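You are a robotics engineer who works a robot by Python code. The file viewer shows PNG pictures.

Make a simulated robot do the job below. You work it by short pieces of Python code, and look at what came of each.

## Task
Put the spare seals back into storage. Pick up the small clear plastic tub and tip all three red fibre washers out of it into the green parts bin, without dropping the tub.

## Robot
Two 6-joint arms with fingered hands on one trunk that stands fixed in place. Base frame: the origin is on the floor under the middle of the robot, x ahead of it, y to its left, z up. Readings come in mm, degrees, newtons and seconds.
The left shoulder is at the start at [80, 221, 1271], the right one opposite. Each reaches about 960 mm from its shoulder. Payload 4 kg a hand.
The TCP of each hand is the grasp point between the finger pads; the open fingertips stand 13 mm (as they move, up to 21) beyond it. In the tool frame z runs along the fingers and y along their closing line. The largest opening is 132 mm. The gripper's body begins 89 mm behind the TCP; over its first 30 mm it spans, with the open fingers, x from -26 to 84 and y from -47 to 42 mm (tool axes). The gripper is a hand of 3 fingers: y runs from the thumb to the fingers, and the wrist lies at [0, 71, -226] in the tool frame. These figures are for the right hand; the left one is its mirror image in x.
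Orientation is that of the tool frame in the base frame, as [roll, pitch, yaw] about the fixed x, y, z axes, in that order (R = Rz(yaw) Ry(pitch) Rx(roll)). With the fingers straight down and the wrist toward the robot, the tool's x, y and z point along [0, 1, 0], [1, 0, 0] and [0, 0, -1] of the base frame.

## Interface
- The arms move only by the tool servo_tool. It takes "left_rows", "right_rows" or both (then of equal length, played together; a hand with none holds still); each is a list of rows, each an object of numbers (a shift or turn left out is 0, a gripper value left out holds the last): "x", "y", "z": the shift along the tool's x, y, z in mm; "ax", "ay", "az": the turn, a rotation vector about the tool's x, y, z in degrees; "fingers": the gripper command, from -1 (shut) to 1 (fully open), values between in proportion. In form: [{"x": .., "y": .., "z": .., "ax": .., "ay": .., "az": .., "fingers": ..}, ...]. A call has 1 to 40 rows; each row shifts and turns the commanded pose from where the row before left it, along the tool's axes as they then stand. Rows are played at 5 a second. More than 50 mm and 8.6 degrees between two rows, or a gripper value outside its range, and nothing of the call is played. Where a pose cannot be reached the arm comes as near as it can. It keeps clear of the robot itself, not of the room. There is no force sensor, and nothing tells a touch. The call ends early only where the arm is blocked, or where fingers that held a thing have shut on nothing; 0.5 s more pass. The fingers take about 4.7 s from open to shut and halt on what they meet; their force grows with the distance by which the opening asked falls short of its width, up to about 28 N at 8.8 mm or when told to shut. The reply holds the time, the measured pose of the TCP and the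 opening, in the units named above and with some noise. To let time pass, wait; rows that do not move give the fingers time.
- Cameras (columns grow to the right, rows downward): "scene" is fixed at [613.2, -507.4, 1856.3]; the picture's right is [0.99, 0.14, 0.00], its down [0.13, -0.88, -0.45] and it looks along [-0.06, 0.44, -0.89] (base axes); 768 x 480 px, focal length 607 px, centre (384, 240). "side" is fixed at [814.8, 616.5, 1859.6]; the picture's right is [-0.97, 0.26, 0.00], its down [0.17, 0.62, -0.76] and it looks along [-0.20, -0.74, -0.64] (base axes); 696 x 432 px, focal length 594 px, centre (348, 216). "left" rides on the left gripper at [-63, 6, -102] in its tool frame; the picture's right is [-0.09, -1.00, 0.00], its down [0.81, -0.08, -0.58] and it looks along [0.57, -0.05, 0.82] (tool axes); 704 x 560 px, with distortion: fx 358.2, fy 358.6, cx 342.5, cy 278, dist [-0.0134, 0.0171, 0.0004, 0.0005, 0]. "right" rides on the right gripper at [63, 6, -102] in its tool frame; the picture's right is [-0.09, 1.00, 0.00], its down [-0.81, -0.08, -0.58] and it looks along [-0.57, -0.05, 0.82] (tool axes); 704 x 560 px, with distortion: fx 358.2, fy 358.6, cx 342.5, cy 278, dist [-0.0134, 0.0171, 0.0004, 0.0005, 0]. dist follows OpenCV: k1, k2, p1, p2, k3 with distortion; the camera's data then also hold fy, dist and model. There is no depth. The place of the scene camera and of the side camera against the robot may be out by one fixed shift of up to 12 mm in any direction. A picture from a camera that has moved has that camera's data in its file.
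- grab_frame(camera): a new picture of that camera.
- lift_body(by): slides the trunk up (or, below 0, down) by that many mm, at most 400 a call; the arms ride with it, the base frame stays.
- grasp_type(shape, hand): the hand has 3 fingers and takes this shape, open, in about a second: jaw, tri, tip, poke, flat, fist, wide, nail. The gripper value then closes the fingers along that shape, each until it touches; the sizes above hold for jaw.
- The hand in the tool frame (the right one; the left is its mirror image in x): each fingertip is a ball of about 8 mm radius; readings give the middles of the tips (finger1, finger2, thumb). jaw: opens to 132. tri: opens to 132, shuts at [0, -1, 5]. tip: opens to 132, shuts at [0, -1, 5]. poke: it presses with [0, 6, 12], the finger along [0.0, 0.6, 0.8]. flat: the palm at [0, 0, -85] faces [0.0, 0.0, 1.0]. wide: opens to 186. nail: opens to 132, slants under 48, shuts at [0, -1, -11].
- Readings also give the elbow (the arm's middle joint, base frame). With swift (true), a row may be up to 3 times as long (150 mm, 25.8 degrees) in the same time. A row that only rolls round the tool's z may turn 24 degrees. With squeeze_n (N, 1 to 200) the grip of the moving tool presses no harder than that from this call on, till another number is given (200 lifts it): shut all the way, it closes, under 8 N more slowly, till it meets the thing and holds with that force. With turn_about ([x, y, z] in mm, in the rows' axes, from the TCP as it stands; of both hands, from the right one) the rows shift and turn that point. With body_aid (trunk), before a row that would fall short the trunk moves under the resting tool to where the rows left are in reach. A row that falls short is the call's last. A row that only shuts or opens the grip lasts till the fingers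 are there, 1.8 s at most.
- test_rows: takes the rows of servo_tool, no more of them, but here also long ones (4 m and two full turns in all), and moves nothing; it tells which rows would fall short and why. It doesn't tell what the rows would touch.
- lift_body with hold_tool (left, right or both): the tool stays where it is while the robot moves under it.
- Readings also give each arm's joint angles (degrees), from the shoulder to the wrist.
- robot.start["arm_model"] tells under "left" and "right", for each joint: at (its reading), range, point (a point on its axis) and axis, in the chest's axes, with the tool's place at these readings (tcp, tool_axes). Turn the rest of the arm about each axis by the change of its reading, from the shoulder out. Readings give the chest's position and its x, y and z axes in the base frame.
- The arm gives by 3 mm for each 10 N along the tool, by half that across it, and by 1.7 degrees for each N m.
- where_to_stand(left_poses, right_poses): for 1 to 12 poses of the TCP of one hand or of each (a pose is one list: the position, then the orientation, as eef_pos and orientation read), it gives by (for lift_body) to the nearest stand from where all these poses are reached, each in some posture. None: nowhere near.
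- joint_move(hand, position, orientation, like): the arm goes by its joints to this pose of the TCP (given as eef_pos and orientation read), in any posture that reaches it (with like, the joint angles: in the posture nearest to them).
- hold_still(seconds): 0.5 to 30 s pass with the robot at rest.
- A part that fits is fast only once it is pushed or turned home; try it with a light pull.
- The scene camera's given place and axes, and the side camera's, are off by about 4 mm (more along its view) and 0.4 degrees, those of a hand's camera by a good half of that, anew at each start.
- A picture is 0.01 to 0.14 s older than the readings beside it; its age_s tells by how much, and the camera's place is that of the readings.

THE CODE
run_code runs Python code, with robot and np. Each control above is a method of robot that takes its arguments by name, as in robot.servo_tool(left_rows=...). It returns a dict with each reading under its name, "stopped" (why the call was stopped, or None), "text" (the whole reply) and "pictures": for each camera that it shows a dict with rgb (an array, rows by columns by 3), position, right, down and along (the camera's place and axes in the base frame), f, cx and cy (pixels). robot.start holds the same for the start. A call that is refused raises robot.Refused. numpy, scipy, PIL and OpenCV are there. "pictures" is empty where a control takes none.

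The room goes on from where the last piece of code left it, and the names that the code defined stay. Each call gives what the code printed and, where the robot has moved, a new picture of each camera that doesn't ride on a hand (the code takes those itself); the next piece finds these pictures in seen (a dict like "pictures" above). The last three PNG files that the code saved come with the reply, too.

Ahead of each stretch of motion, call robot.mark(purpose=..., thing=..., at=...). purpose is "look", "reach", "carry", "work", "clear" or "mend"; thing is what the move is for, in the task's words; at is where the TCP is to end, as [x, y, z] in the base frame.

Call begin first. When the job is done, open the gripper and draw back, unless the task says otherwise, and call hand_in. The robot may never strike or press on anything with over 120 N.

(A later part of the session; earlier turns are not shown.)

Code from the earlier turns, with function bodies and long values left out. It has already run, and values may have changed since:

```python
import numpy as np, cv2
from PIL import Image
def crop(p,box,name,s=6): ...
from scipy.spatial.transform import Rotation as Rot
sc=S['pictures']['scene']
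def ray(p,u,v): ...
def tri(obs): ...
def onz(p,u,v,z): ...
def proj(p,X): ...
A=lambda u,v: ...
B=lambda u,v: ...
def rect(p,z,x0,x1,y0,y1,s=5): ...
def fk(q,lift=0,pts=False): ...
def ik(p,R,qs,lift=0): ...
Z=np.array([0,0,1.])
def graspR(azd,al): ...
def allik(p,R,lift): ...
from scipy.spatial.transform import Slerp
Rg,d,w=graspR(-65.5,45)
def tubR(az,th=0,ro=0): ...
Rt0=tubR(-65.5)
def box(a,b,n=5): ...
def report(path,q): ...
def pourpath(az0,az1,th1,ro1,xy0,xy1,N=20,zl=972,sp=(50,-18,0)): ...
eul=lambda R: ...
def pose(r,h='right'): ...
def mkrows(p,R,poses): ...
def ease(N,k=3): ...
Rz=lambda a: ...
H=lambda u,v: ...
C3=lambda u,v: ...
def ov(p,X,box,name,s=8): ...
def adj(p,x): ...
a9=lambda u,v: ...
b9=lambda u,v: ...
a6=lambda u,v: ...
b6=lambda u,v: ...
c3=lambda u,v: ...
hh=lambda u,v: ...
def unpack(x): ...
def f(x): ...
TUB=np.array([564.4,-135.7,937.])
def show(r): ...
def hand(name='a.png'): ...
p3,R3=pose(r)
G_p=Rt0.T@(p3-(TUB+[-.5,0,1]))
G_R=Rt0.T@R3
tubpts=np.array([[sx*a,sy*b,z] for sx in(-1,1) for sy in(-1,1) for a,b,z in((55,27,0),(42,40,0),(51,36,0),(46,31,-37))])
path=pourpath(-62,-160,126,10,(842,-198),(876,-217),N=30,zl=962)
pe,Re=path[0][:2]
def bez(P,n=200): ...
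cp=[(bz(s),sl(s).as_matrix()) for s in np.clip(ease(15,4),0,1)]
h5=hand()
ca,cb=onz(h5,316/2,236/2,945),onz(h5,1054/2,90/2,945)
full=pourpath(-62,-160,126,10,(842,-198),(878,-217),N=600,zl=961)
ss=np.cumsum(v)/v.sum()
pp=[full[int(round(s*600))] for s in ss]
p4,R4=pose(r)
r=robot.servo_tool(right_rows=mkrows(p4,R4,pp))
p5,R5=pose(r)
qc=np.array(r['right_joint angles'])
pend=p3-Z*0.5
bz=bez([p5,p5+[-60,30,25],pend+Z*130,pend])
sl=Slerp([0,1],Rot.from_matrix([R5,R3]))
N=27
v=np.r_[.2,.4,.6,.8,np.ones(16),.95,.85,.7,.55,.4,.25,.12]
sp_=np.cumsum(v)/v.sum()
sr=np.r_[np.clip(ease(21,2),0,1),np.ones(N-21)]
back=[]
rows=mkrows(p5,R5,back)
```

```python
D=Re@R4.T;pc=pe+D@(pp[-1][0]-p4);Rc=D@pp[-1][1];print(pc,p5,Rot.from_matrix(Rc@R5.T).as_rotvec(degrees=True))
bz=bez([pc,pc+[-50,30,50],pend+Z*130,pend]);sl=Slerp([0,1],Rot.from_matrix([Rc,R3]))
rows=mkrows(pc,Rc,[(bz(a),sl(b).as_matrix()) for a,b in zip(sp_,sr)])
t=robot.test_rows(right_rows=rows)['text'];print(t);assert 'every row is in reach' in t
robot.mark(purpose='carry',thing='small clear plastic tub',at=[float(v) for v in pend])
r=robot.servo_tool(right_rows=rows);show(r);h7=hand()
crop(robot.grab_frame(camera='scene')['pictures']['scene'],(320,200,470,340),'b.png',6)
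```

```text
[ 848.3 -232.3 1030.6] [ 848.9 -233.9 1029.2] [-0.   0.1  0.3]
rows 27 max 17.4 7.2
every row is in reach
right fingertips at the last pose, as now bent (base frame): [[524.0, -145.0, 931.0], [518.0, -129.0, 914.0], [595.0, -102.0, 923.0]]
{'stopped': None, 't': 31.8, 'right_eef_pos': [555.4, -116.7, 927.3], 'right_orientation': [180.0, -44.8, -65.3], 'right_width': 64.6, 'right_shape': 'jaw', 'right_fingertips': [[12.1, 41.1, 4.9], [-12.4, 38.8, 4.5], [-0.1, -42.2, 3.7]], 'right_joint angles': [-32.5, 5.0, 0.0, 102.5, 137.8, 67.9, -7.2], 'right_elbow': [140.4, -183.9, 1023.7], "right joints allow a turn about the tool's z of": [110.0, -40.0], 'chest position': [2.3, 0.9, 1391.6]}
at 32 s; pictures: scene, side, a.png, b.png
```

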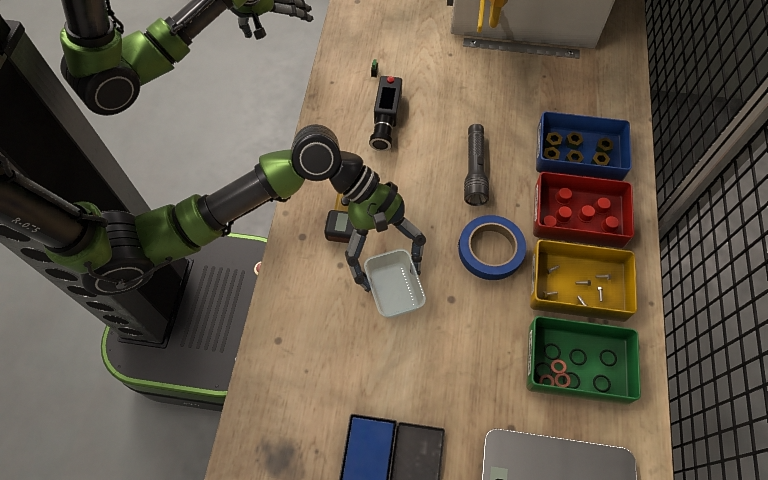

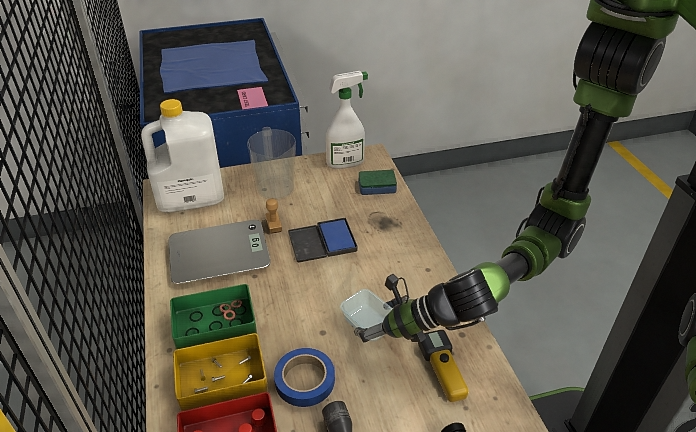

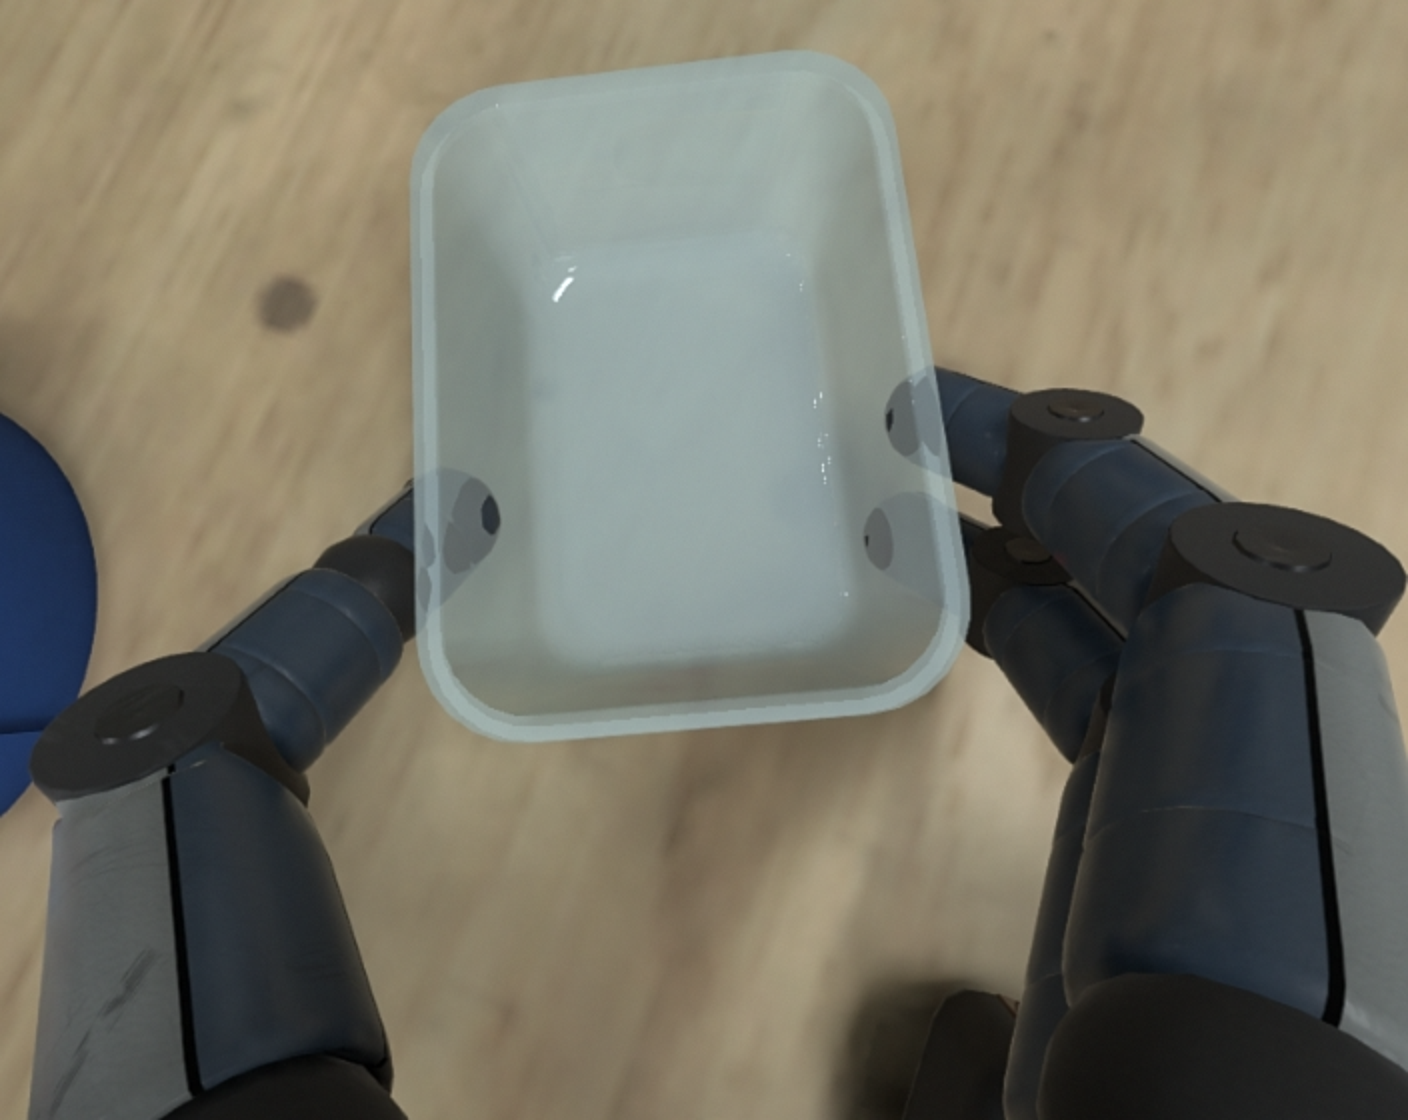

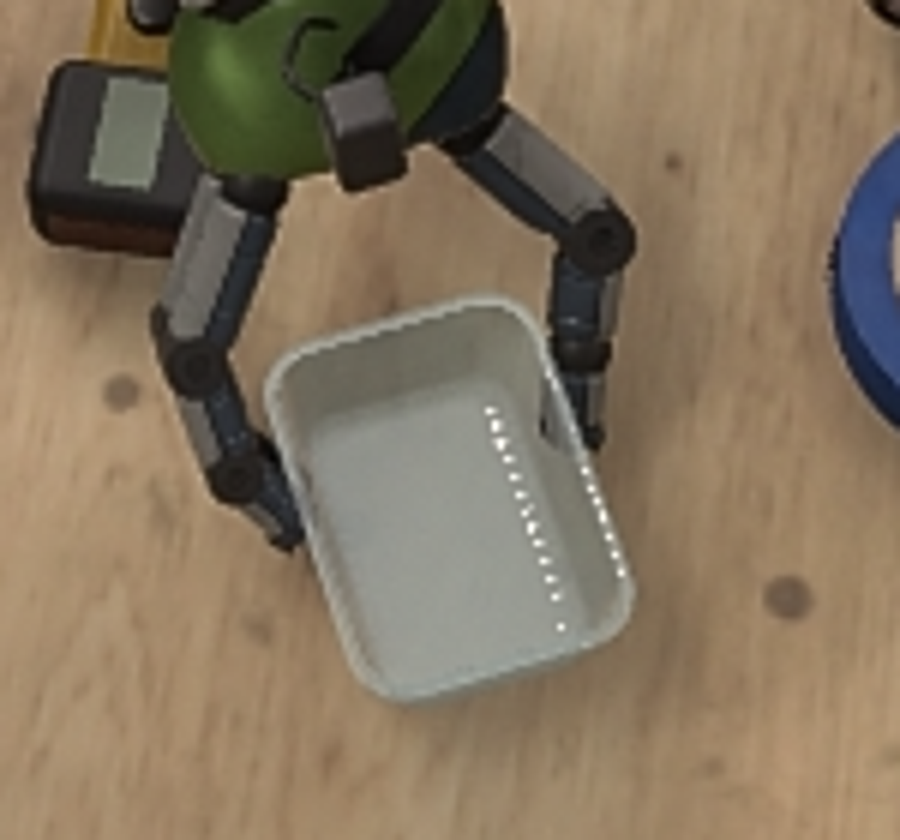

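```python
p6,R6=pose(r);pd=p6-2*Z
robot.mark(purpose='carry',thing='small clear plastic tub',at=[float(v) for v in pd])
r=robot.servo_tool(right_rows=mkrows(p6,R6,[(pd,R6)]));print(r['stopped'],r['right_eef_pos'])
up=pd+Z*130-d*30
robot.mark(purpose='clear',thing='small clear plastic tub',at=[float(v) for v in up])
r=robot.servo_tool(right_rows=[{'fingers':0.55}]);print(r['stopped'],r['right_width'])
assert r['right_width']>95
rows=mkrows(pd,R6,[(pd+(up-pd)*s,R6) for s in ease(7,3)])
for x in rows:x['fingers']=1
r=robot.servo_tool(right_rows=rows);show(r);hand()
fs=robot.grab_frame(camera='scene')['pictures']['scene']
crop(fs,(510,225,660,415),'b.png',6)
Image.fromarray(np.clip(np.abs(fs['rgb'].astype(int)-sc['rgb'])*3,0,255).astype('u1')).save('c.png')
```

```text
rows 1 max 2.0 0.0
None [556.2, -116.7, 925.4]
None 102.0
rows 7 max 30.1 0.0
{'stopped': None, 't': 35.6, 'right_eef_pos': [543.8, -88.2, 1053.4], 'right_orientation': [180.0, -44.8, -65.3], 'right_width': 131.5, 'right_shape': 'jaw', 'right_fingertips': [[12.7, 74.1, 4.8], [-12.5, 73.8, 5.9], [-0.8, -75.3, 3.8]], 'right_joint angles': [-36.6, 12.7, 0.0, 115.1, 138.5, 85.6, -18.4], 'right_elbow': [174.8, -152.0, 1035.3], "right joints allow a turn about the tool's z of": [100.0, -40.0], 'chest position': [2.4, 1.1, 1391.6]}
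at 36 s; pictures: scene, side, a.png, b.png, c.png
```

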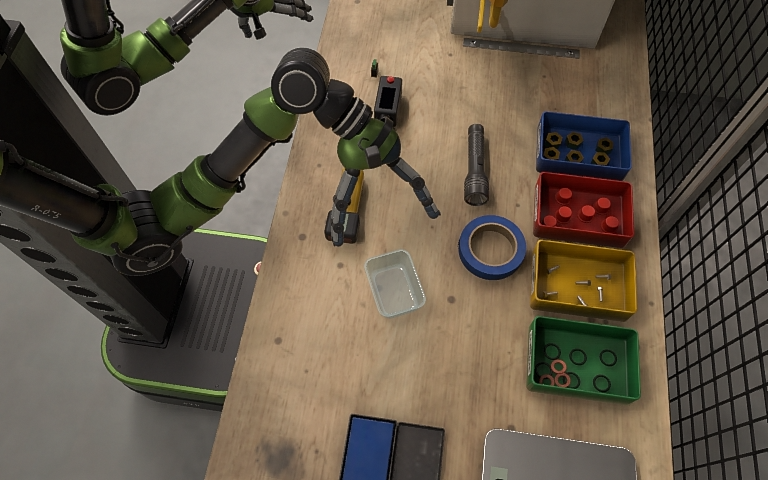

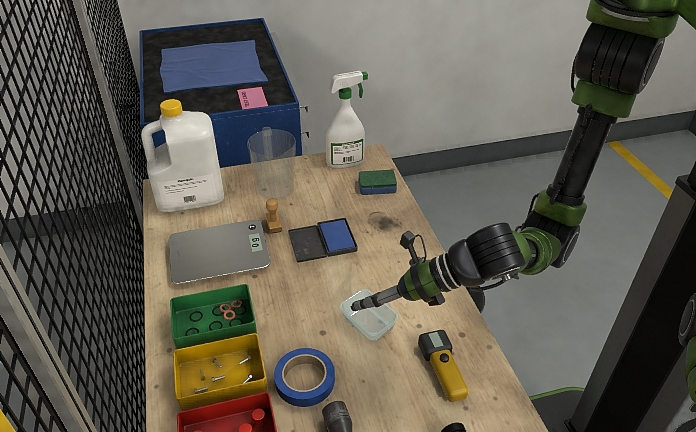

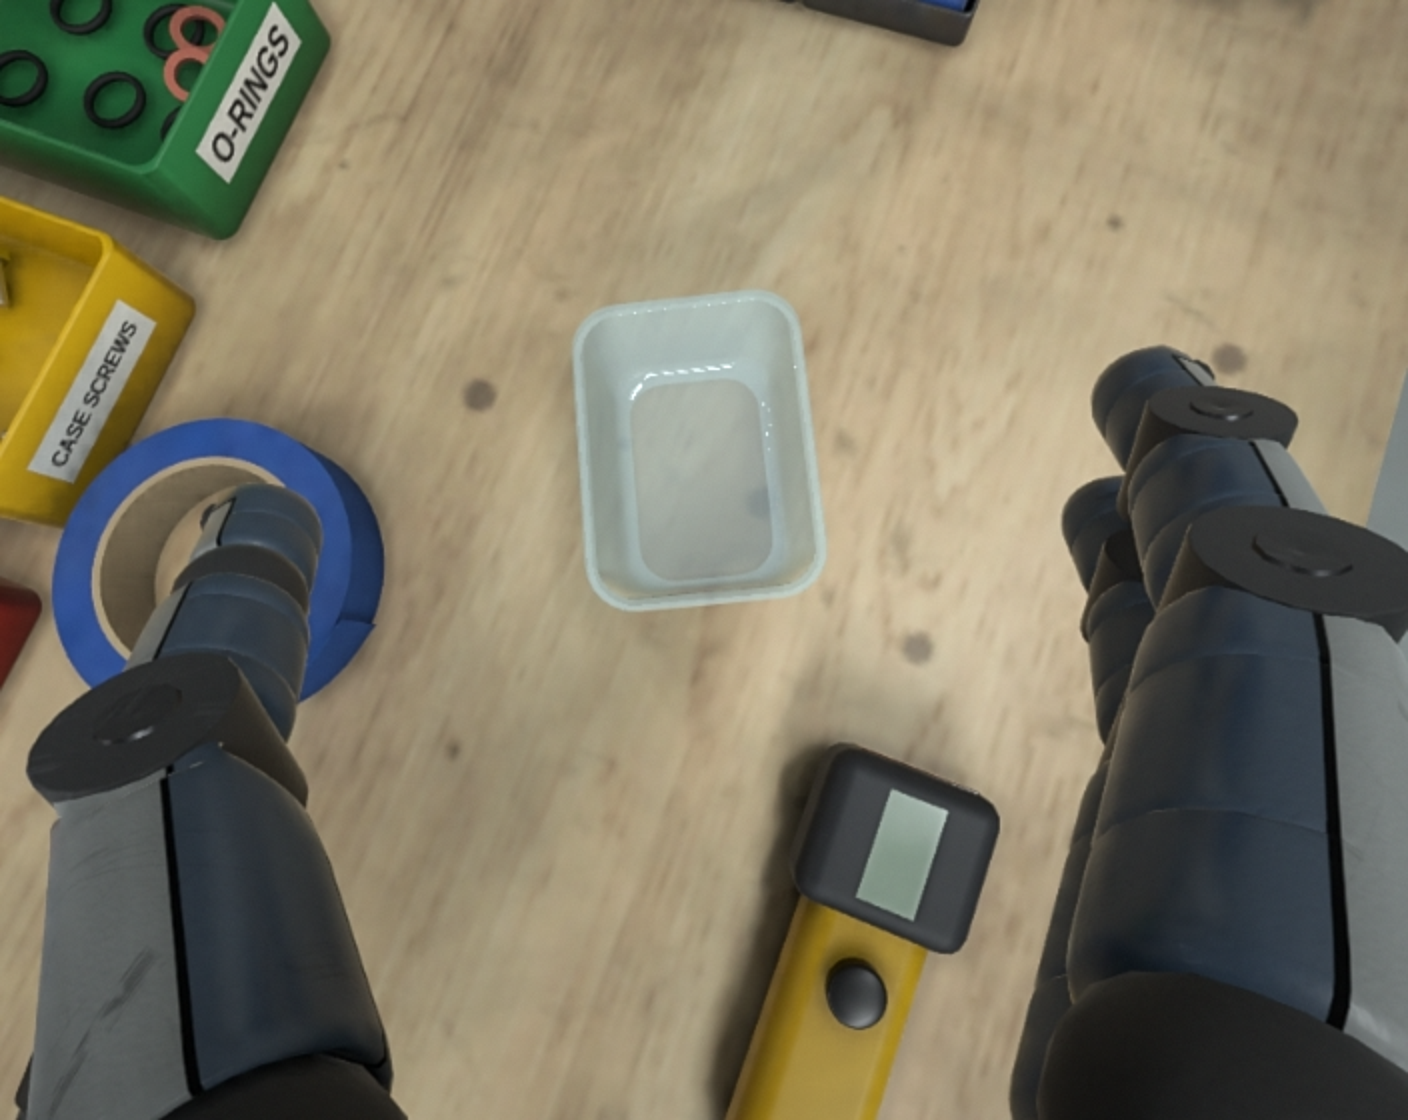

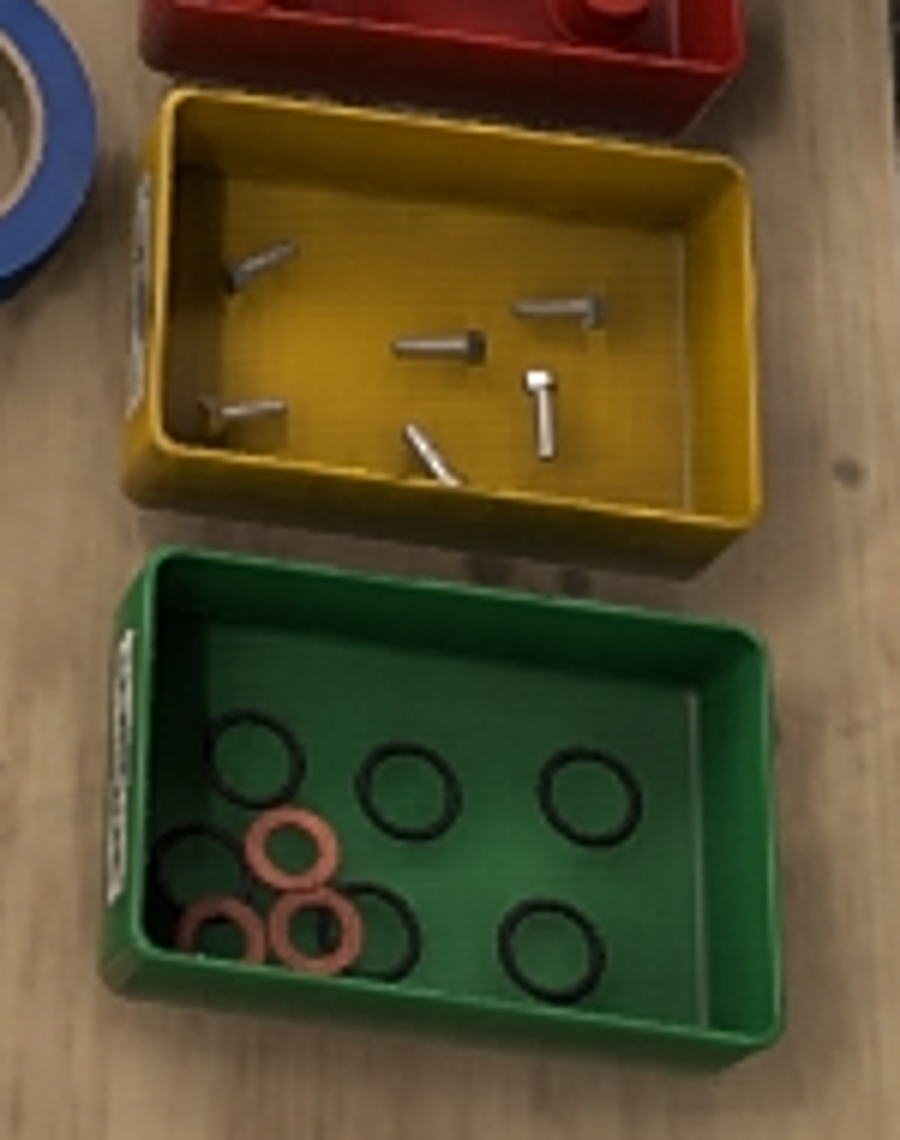

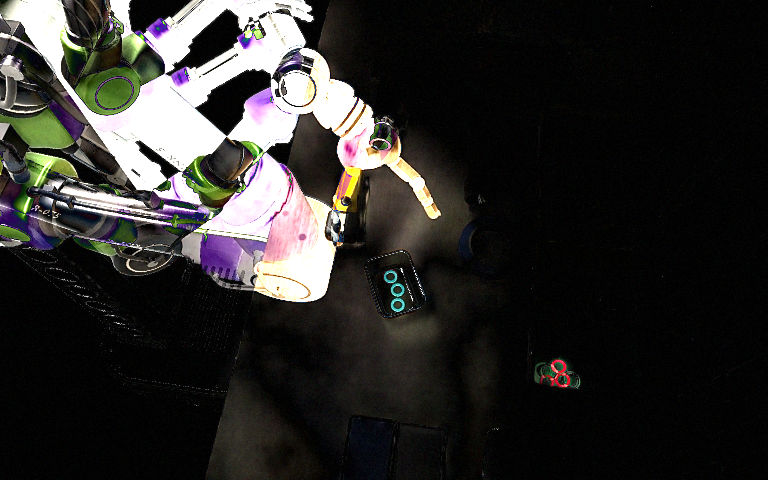

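Request:
hand_in()

```text
Handed in.
```

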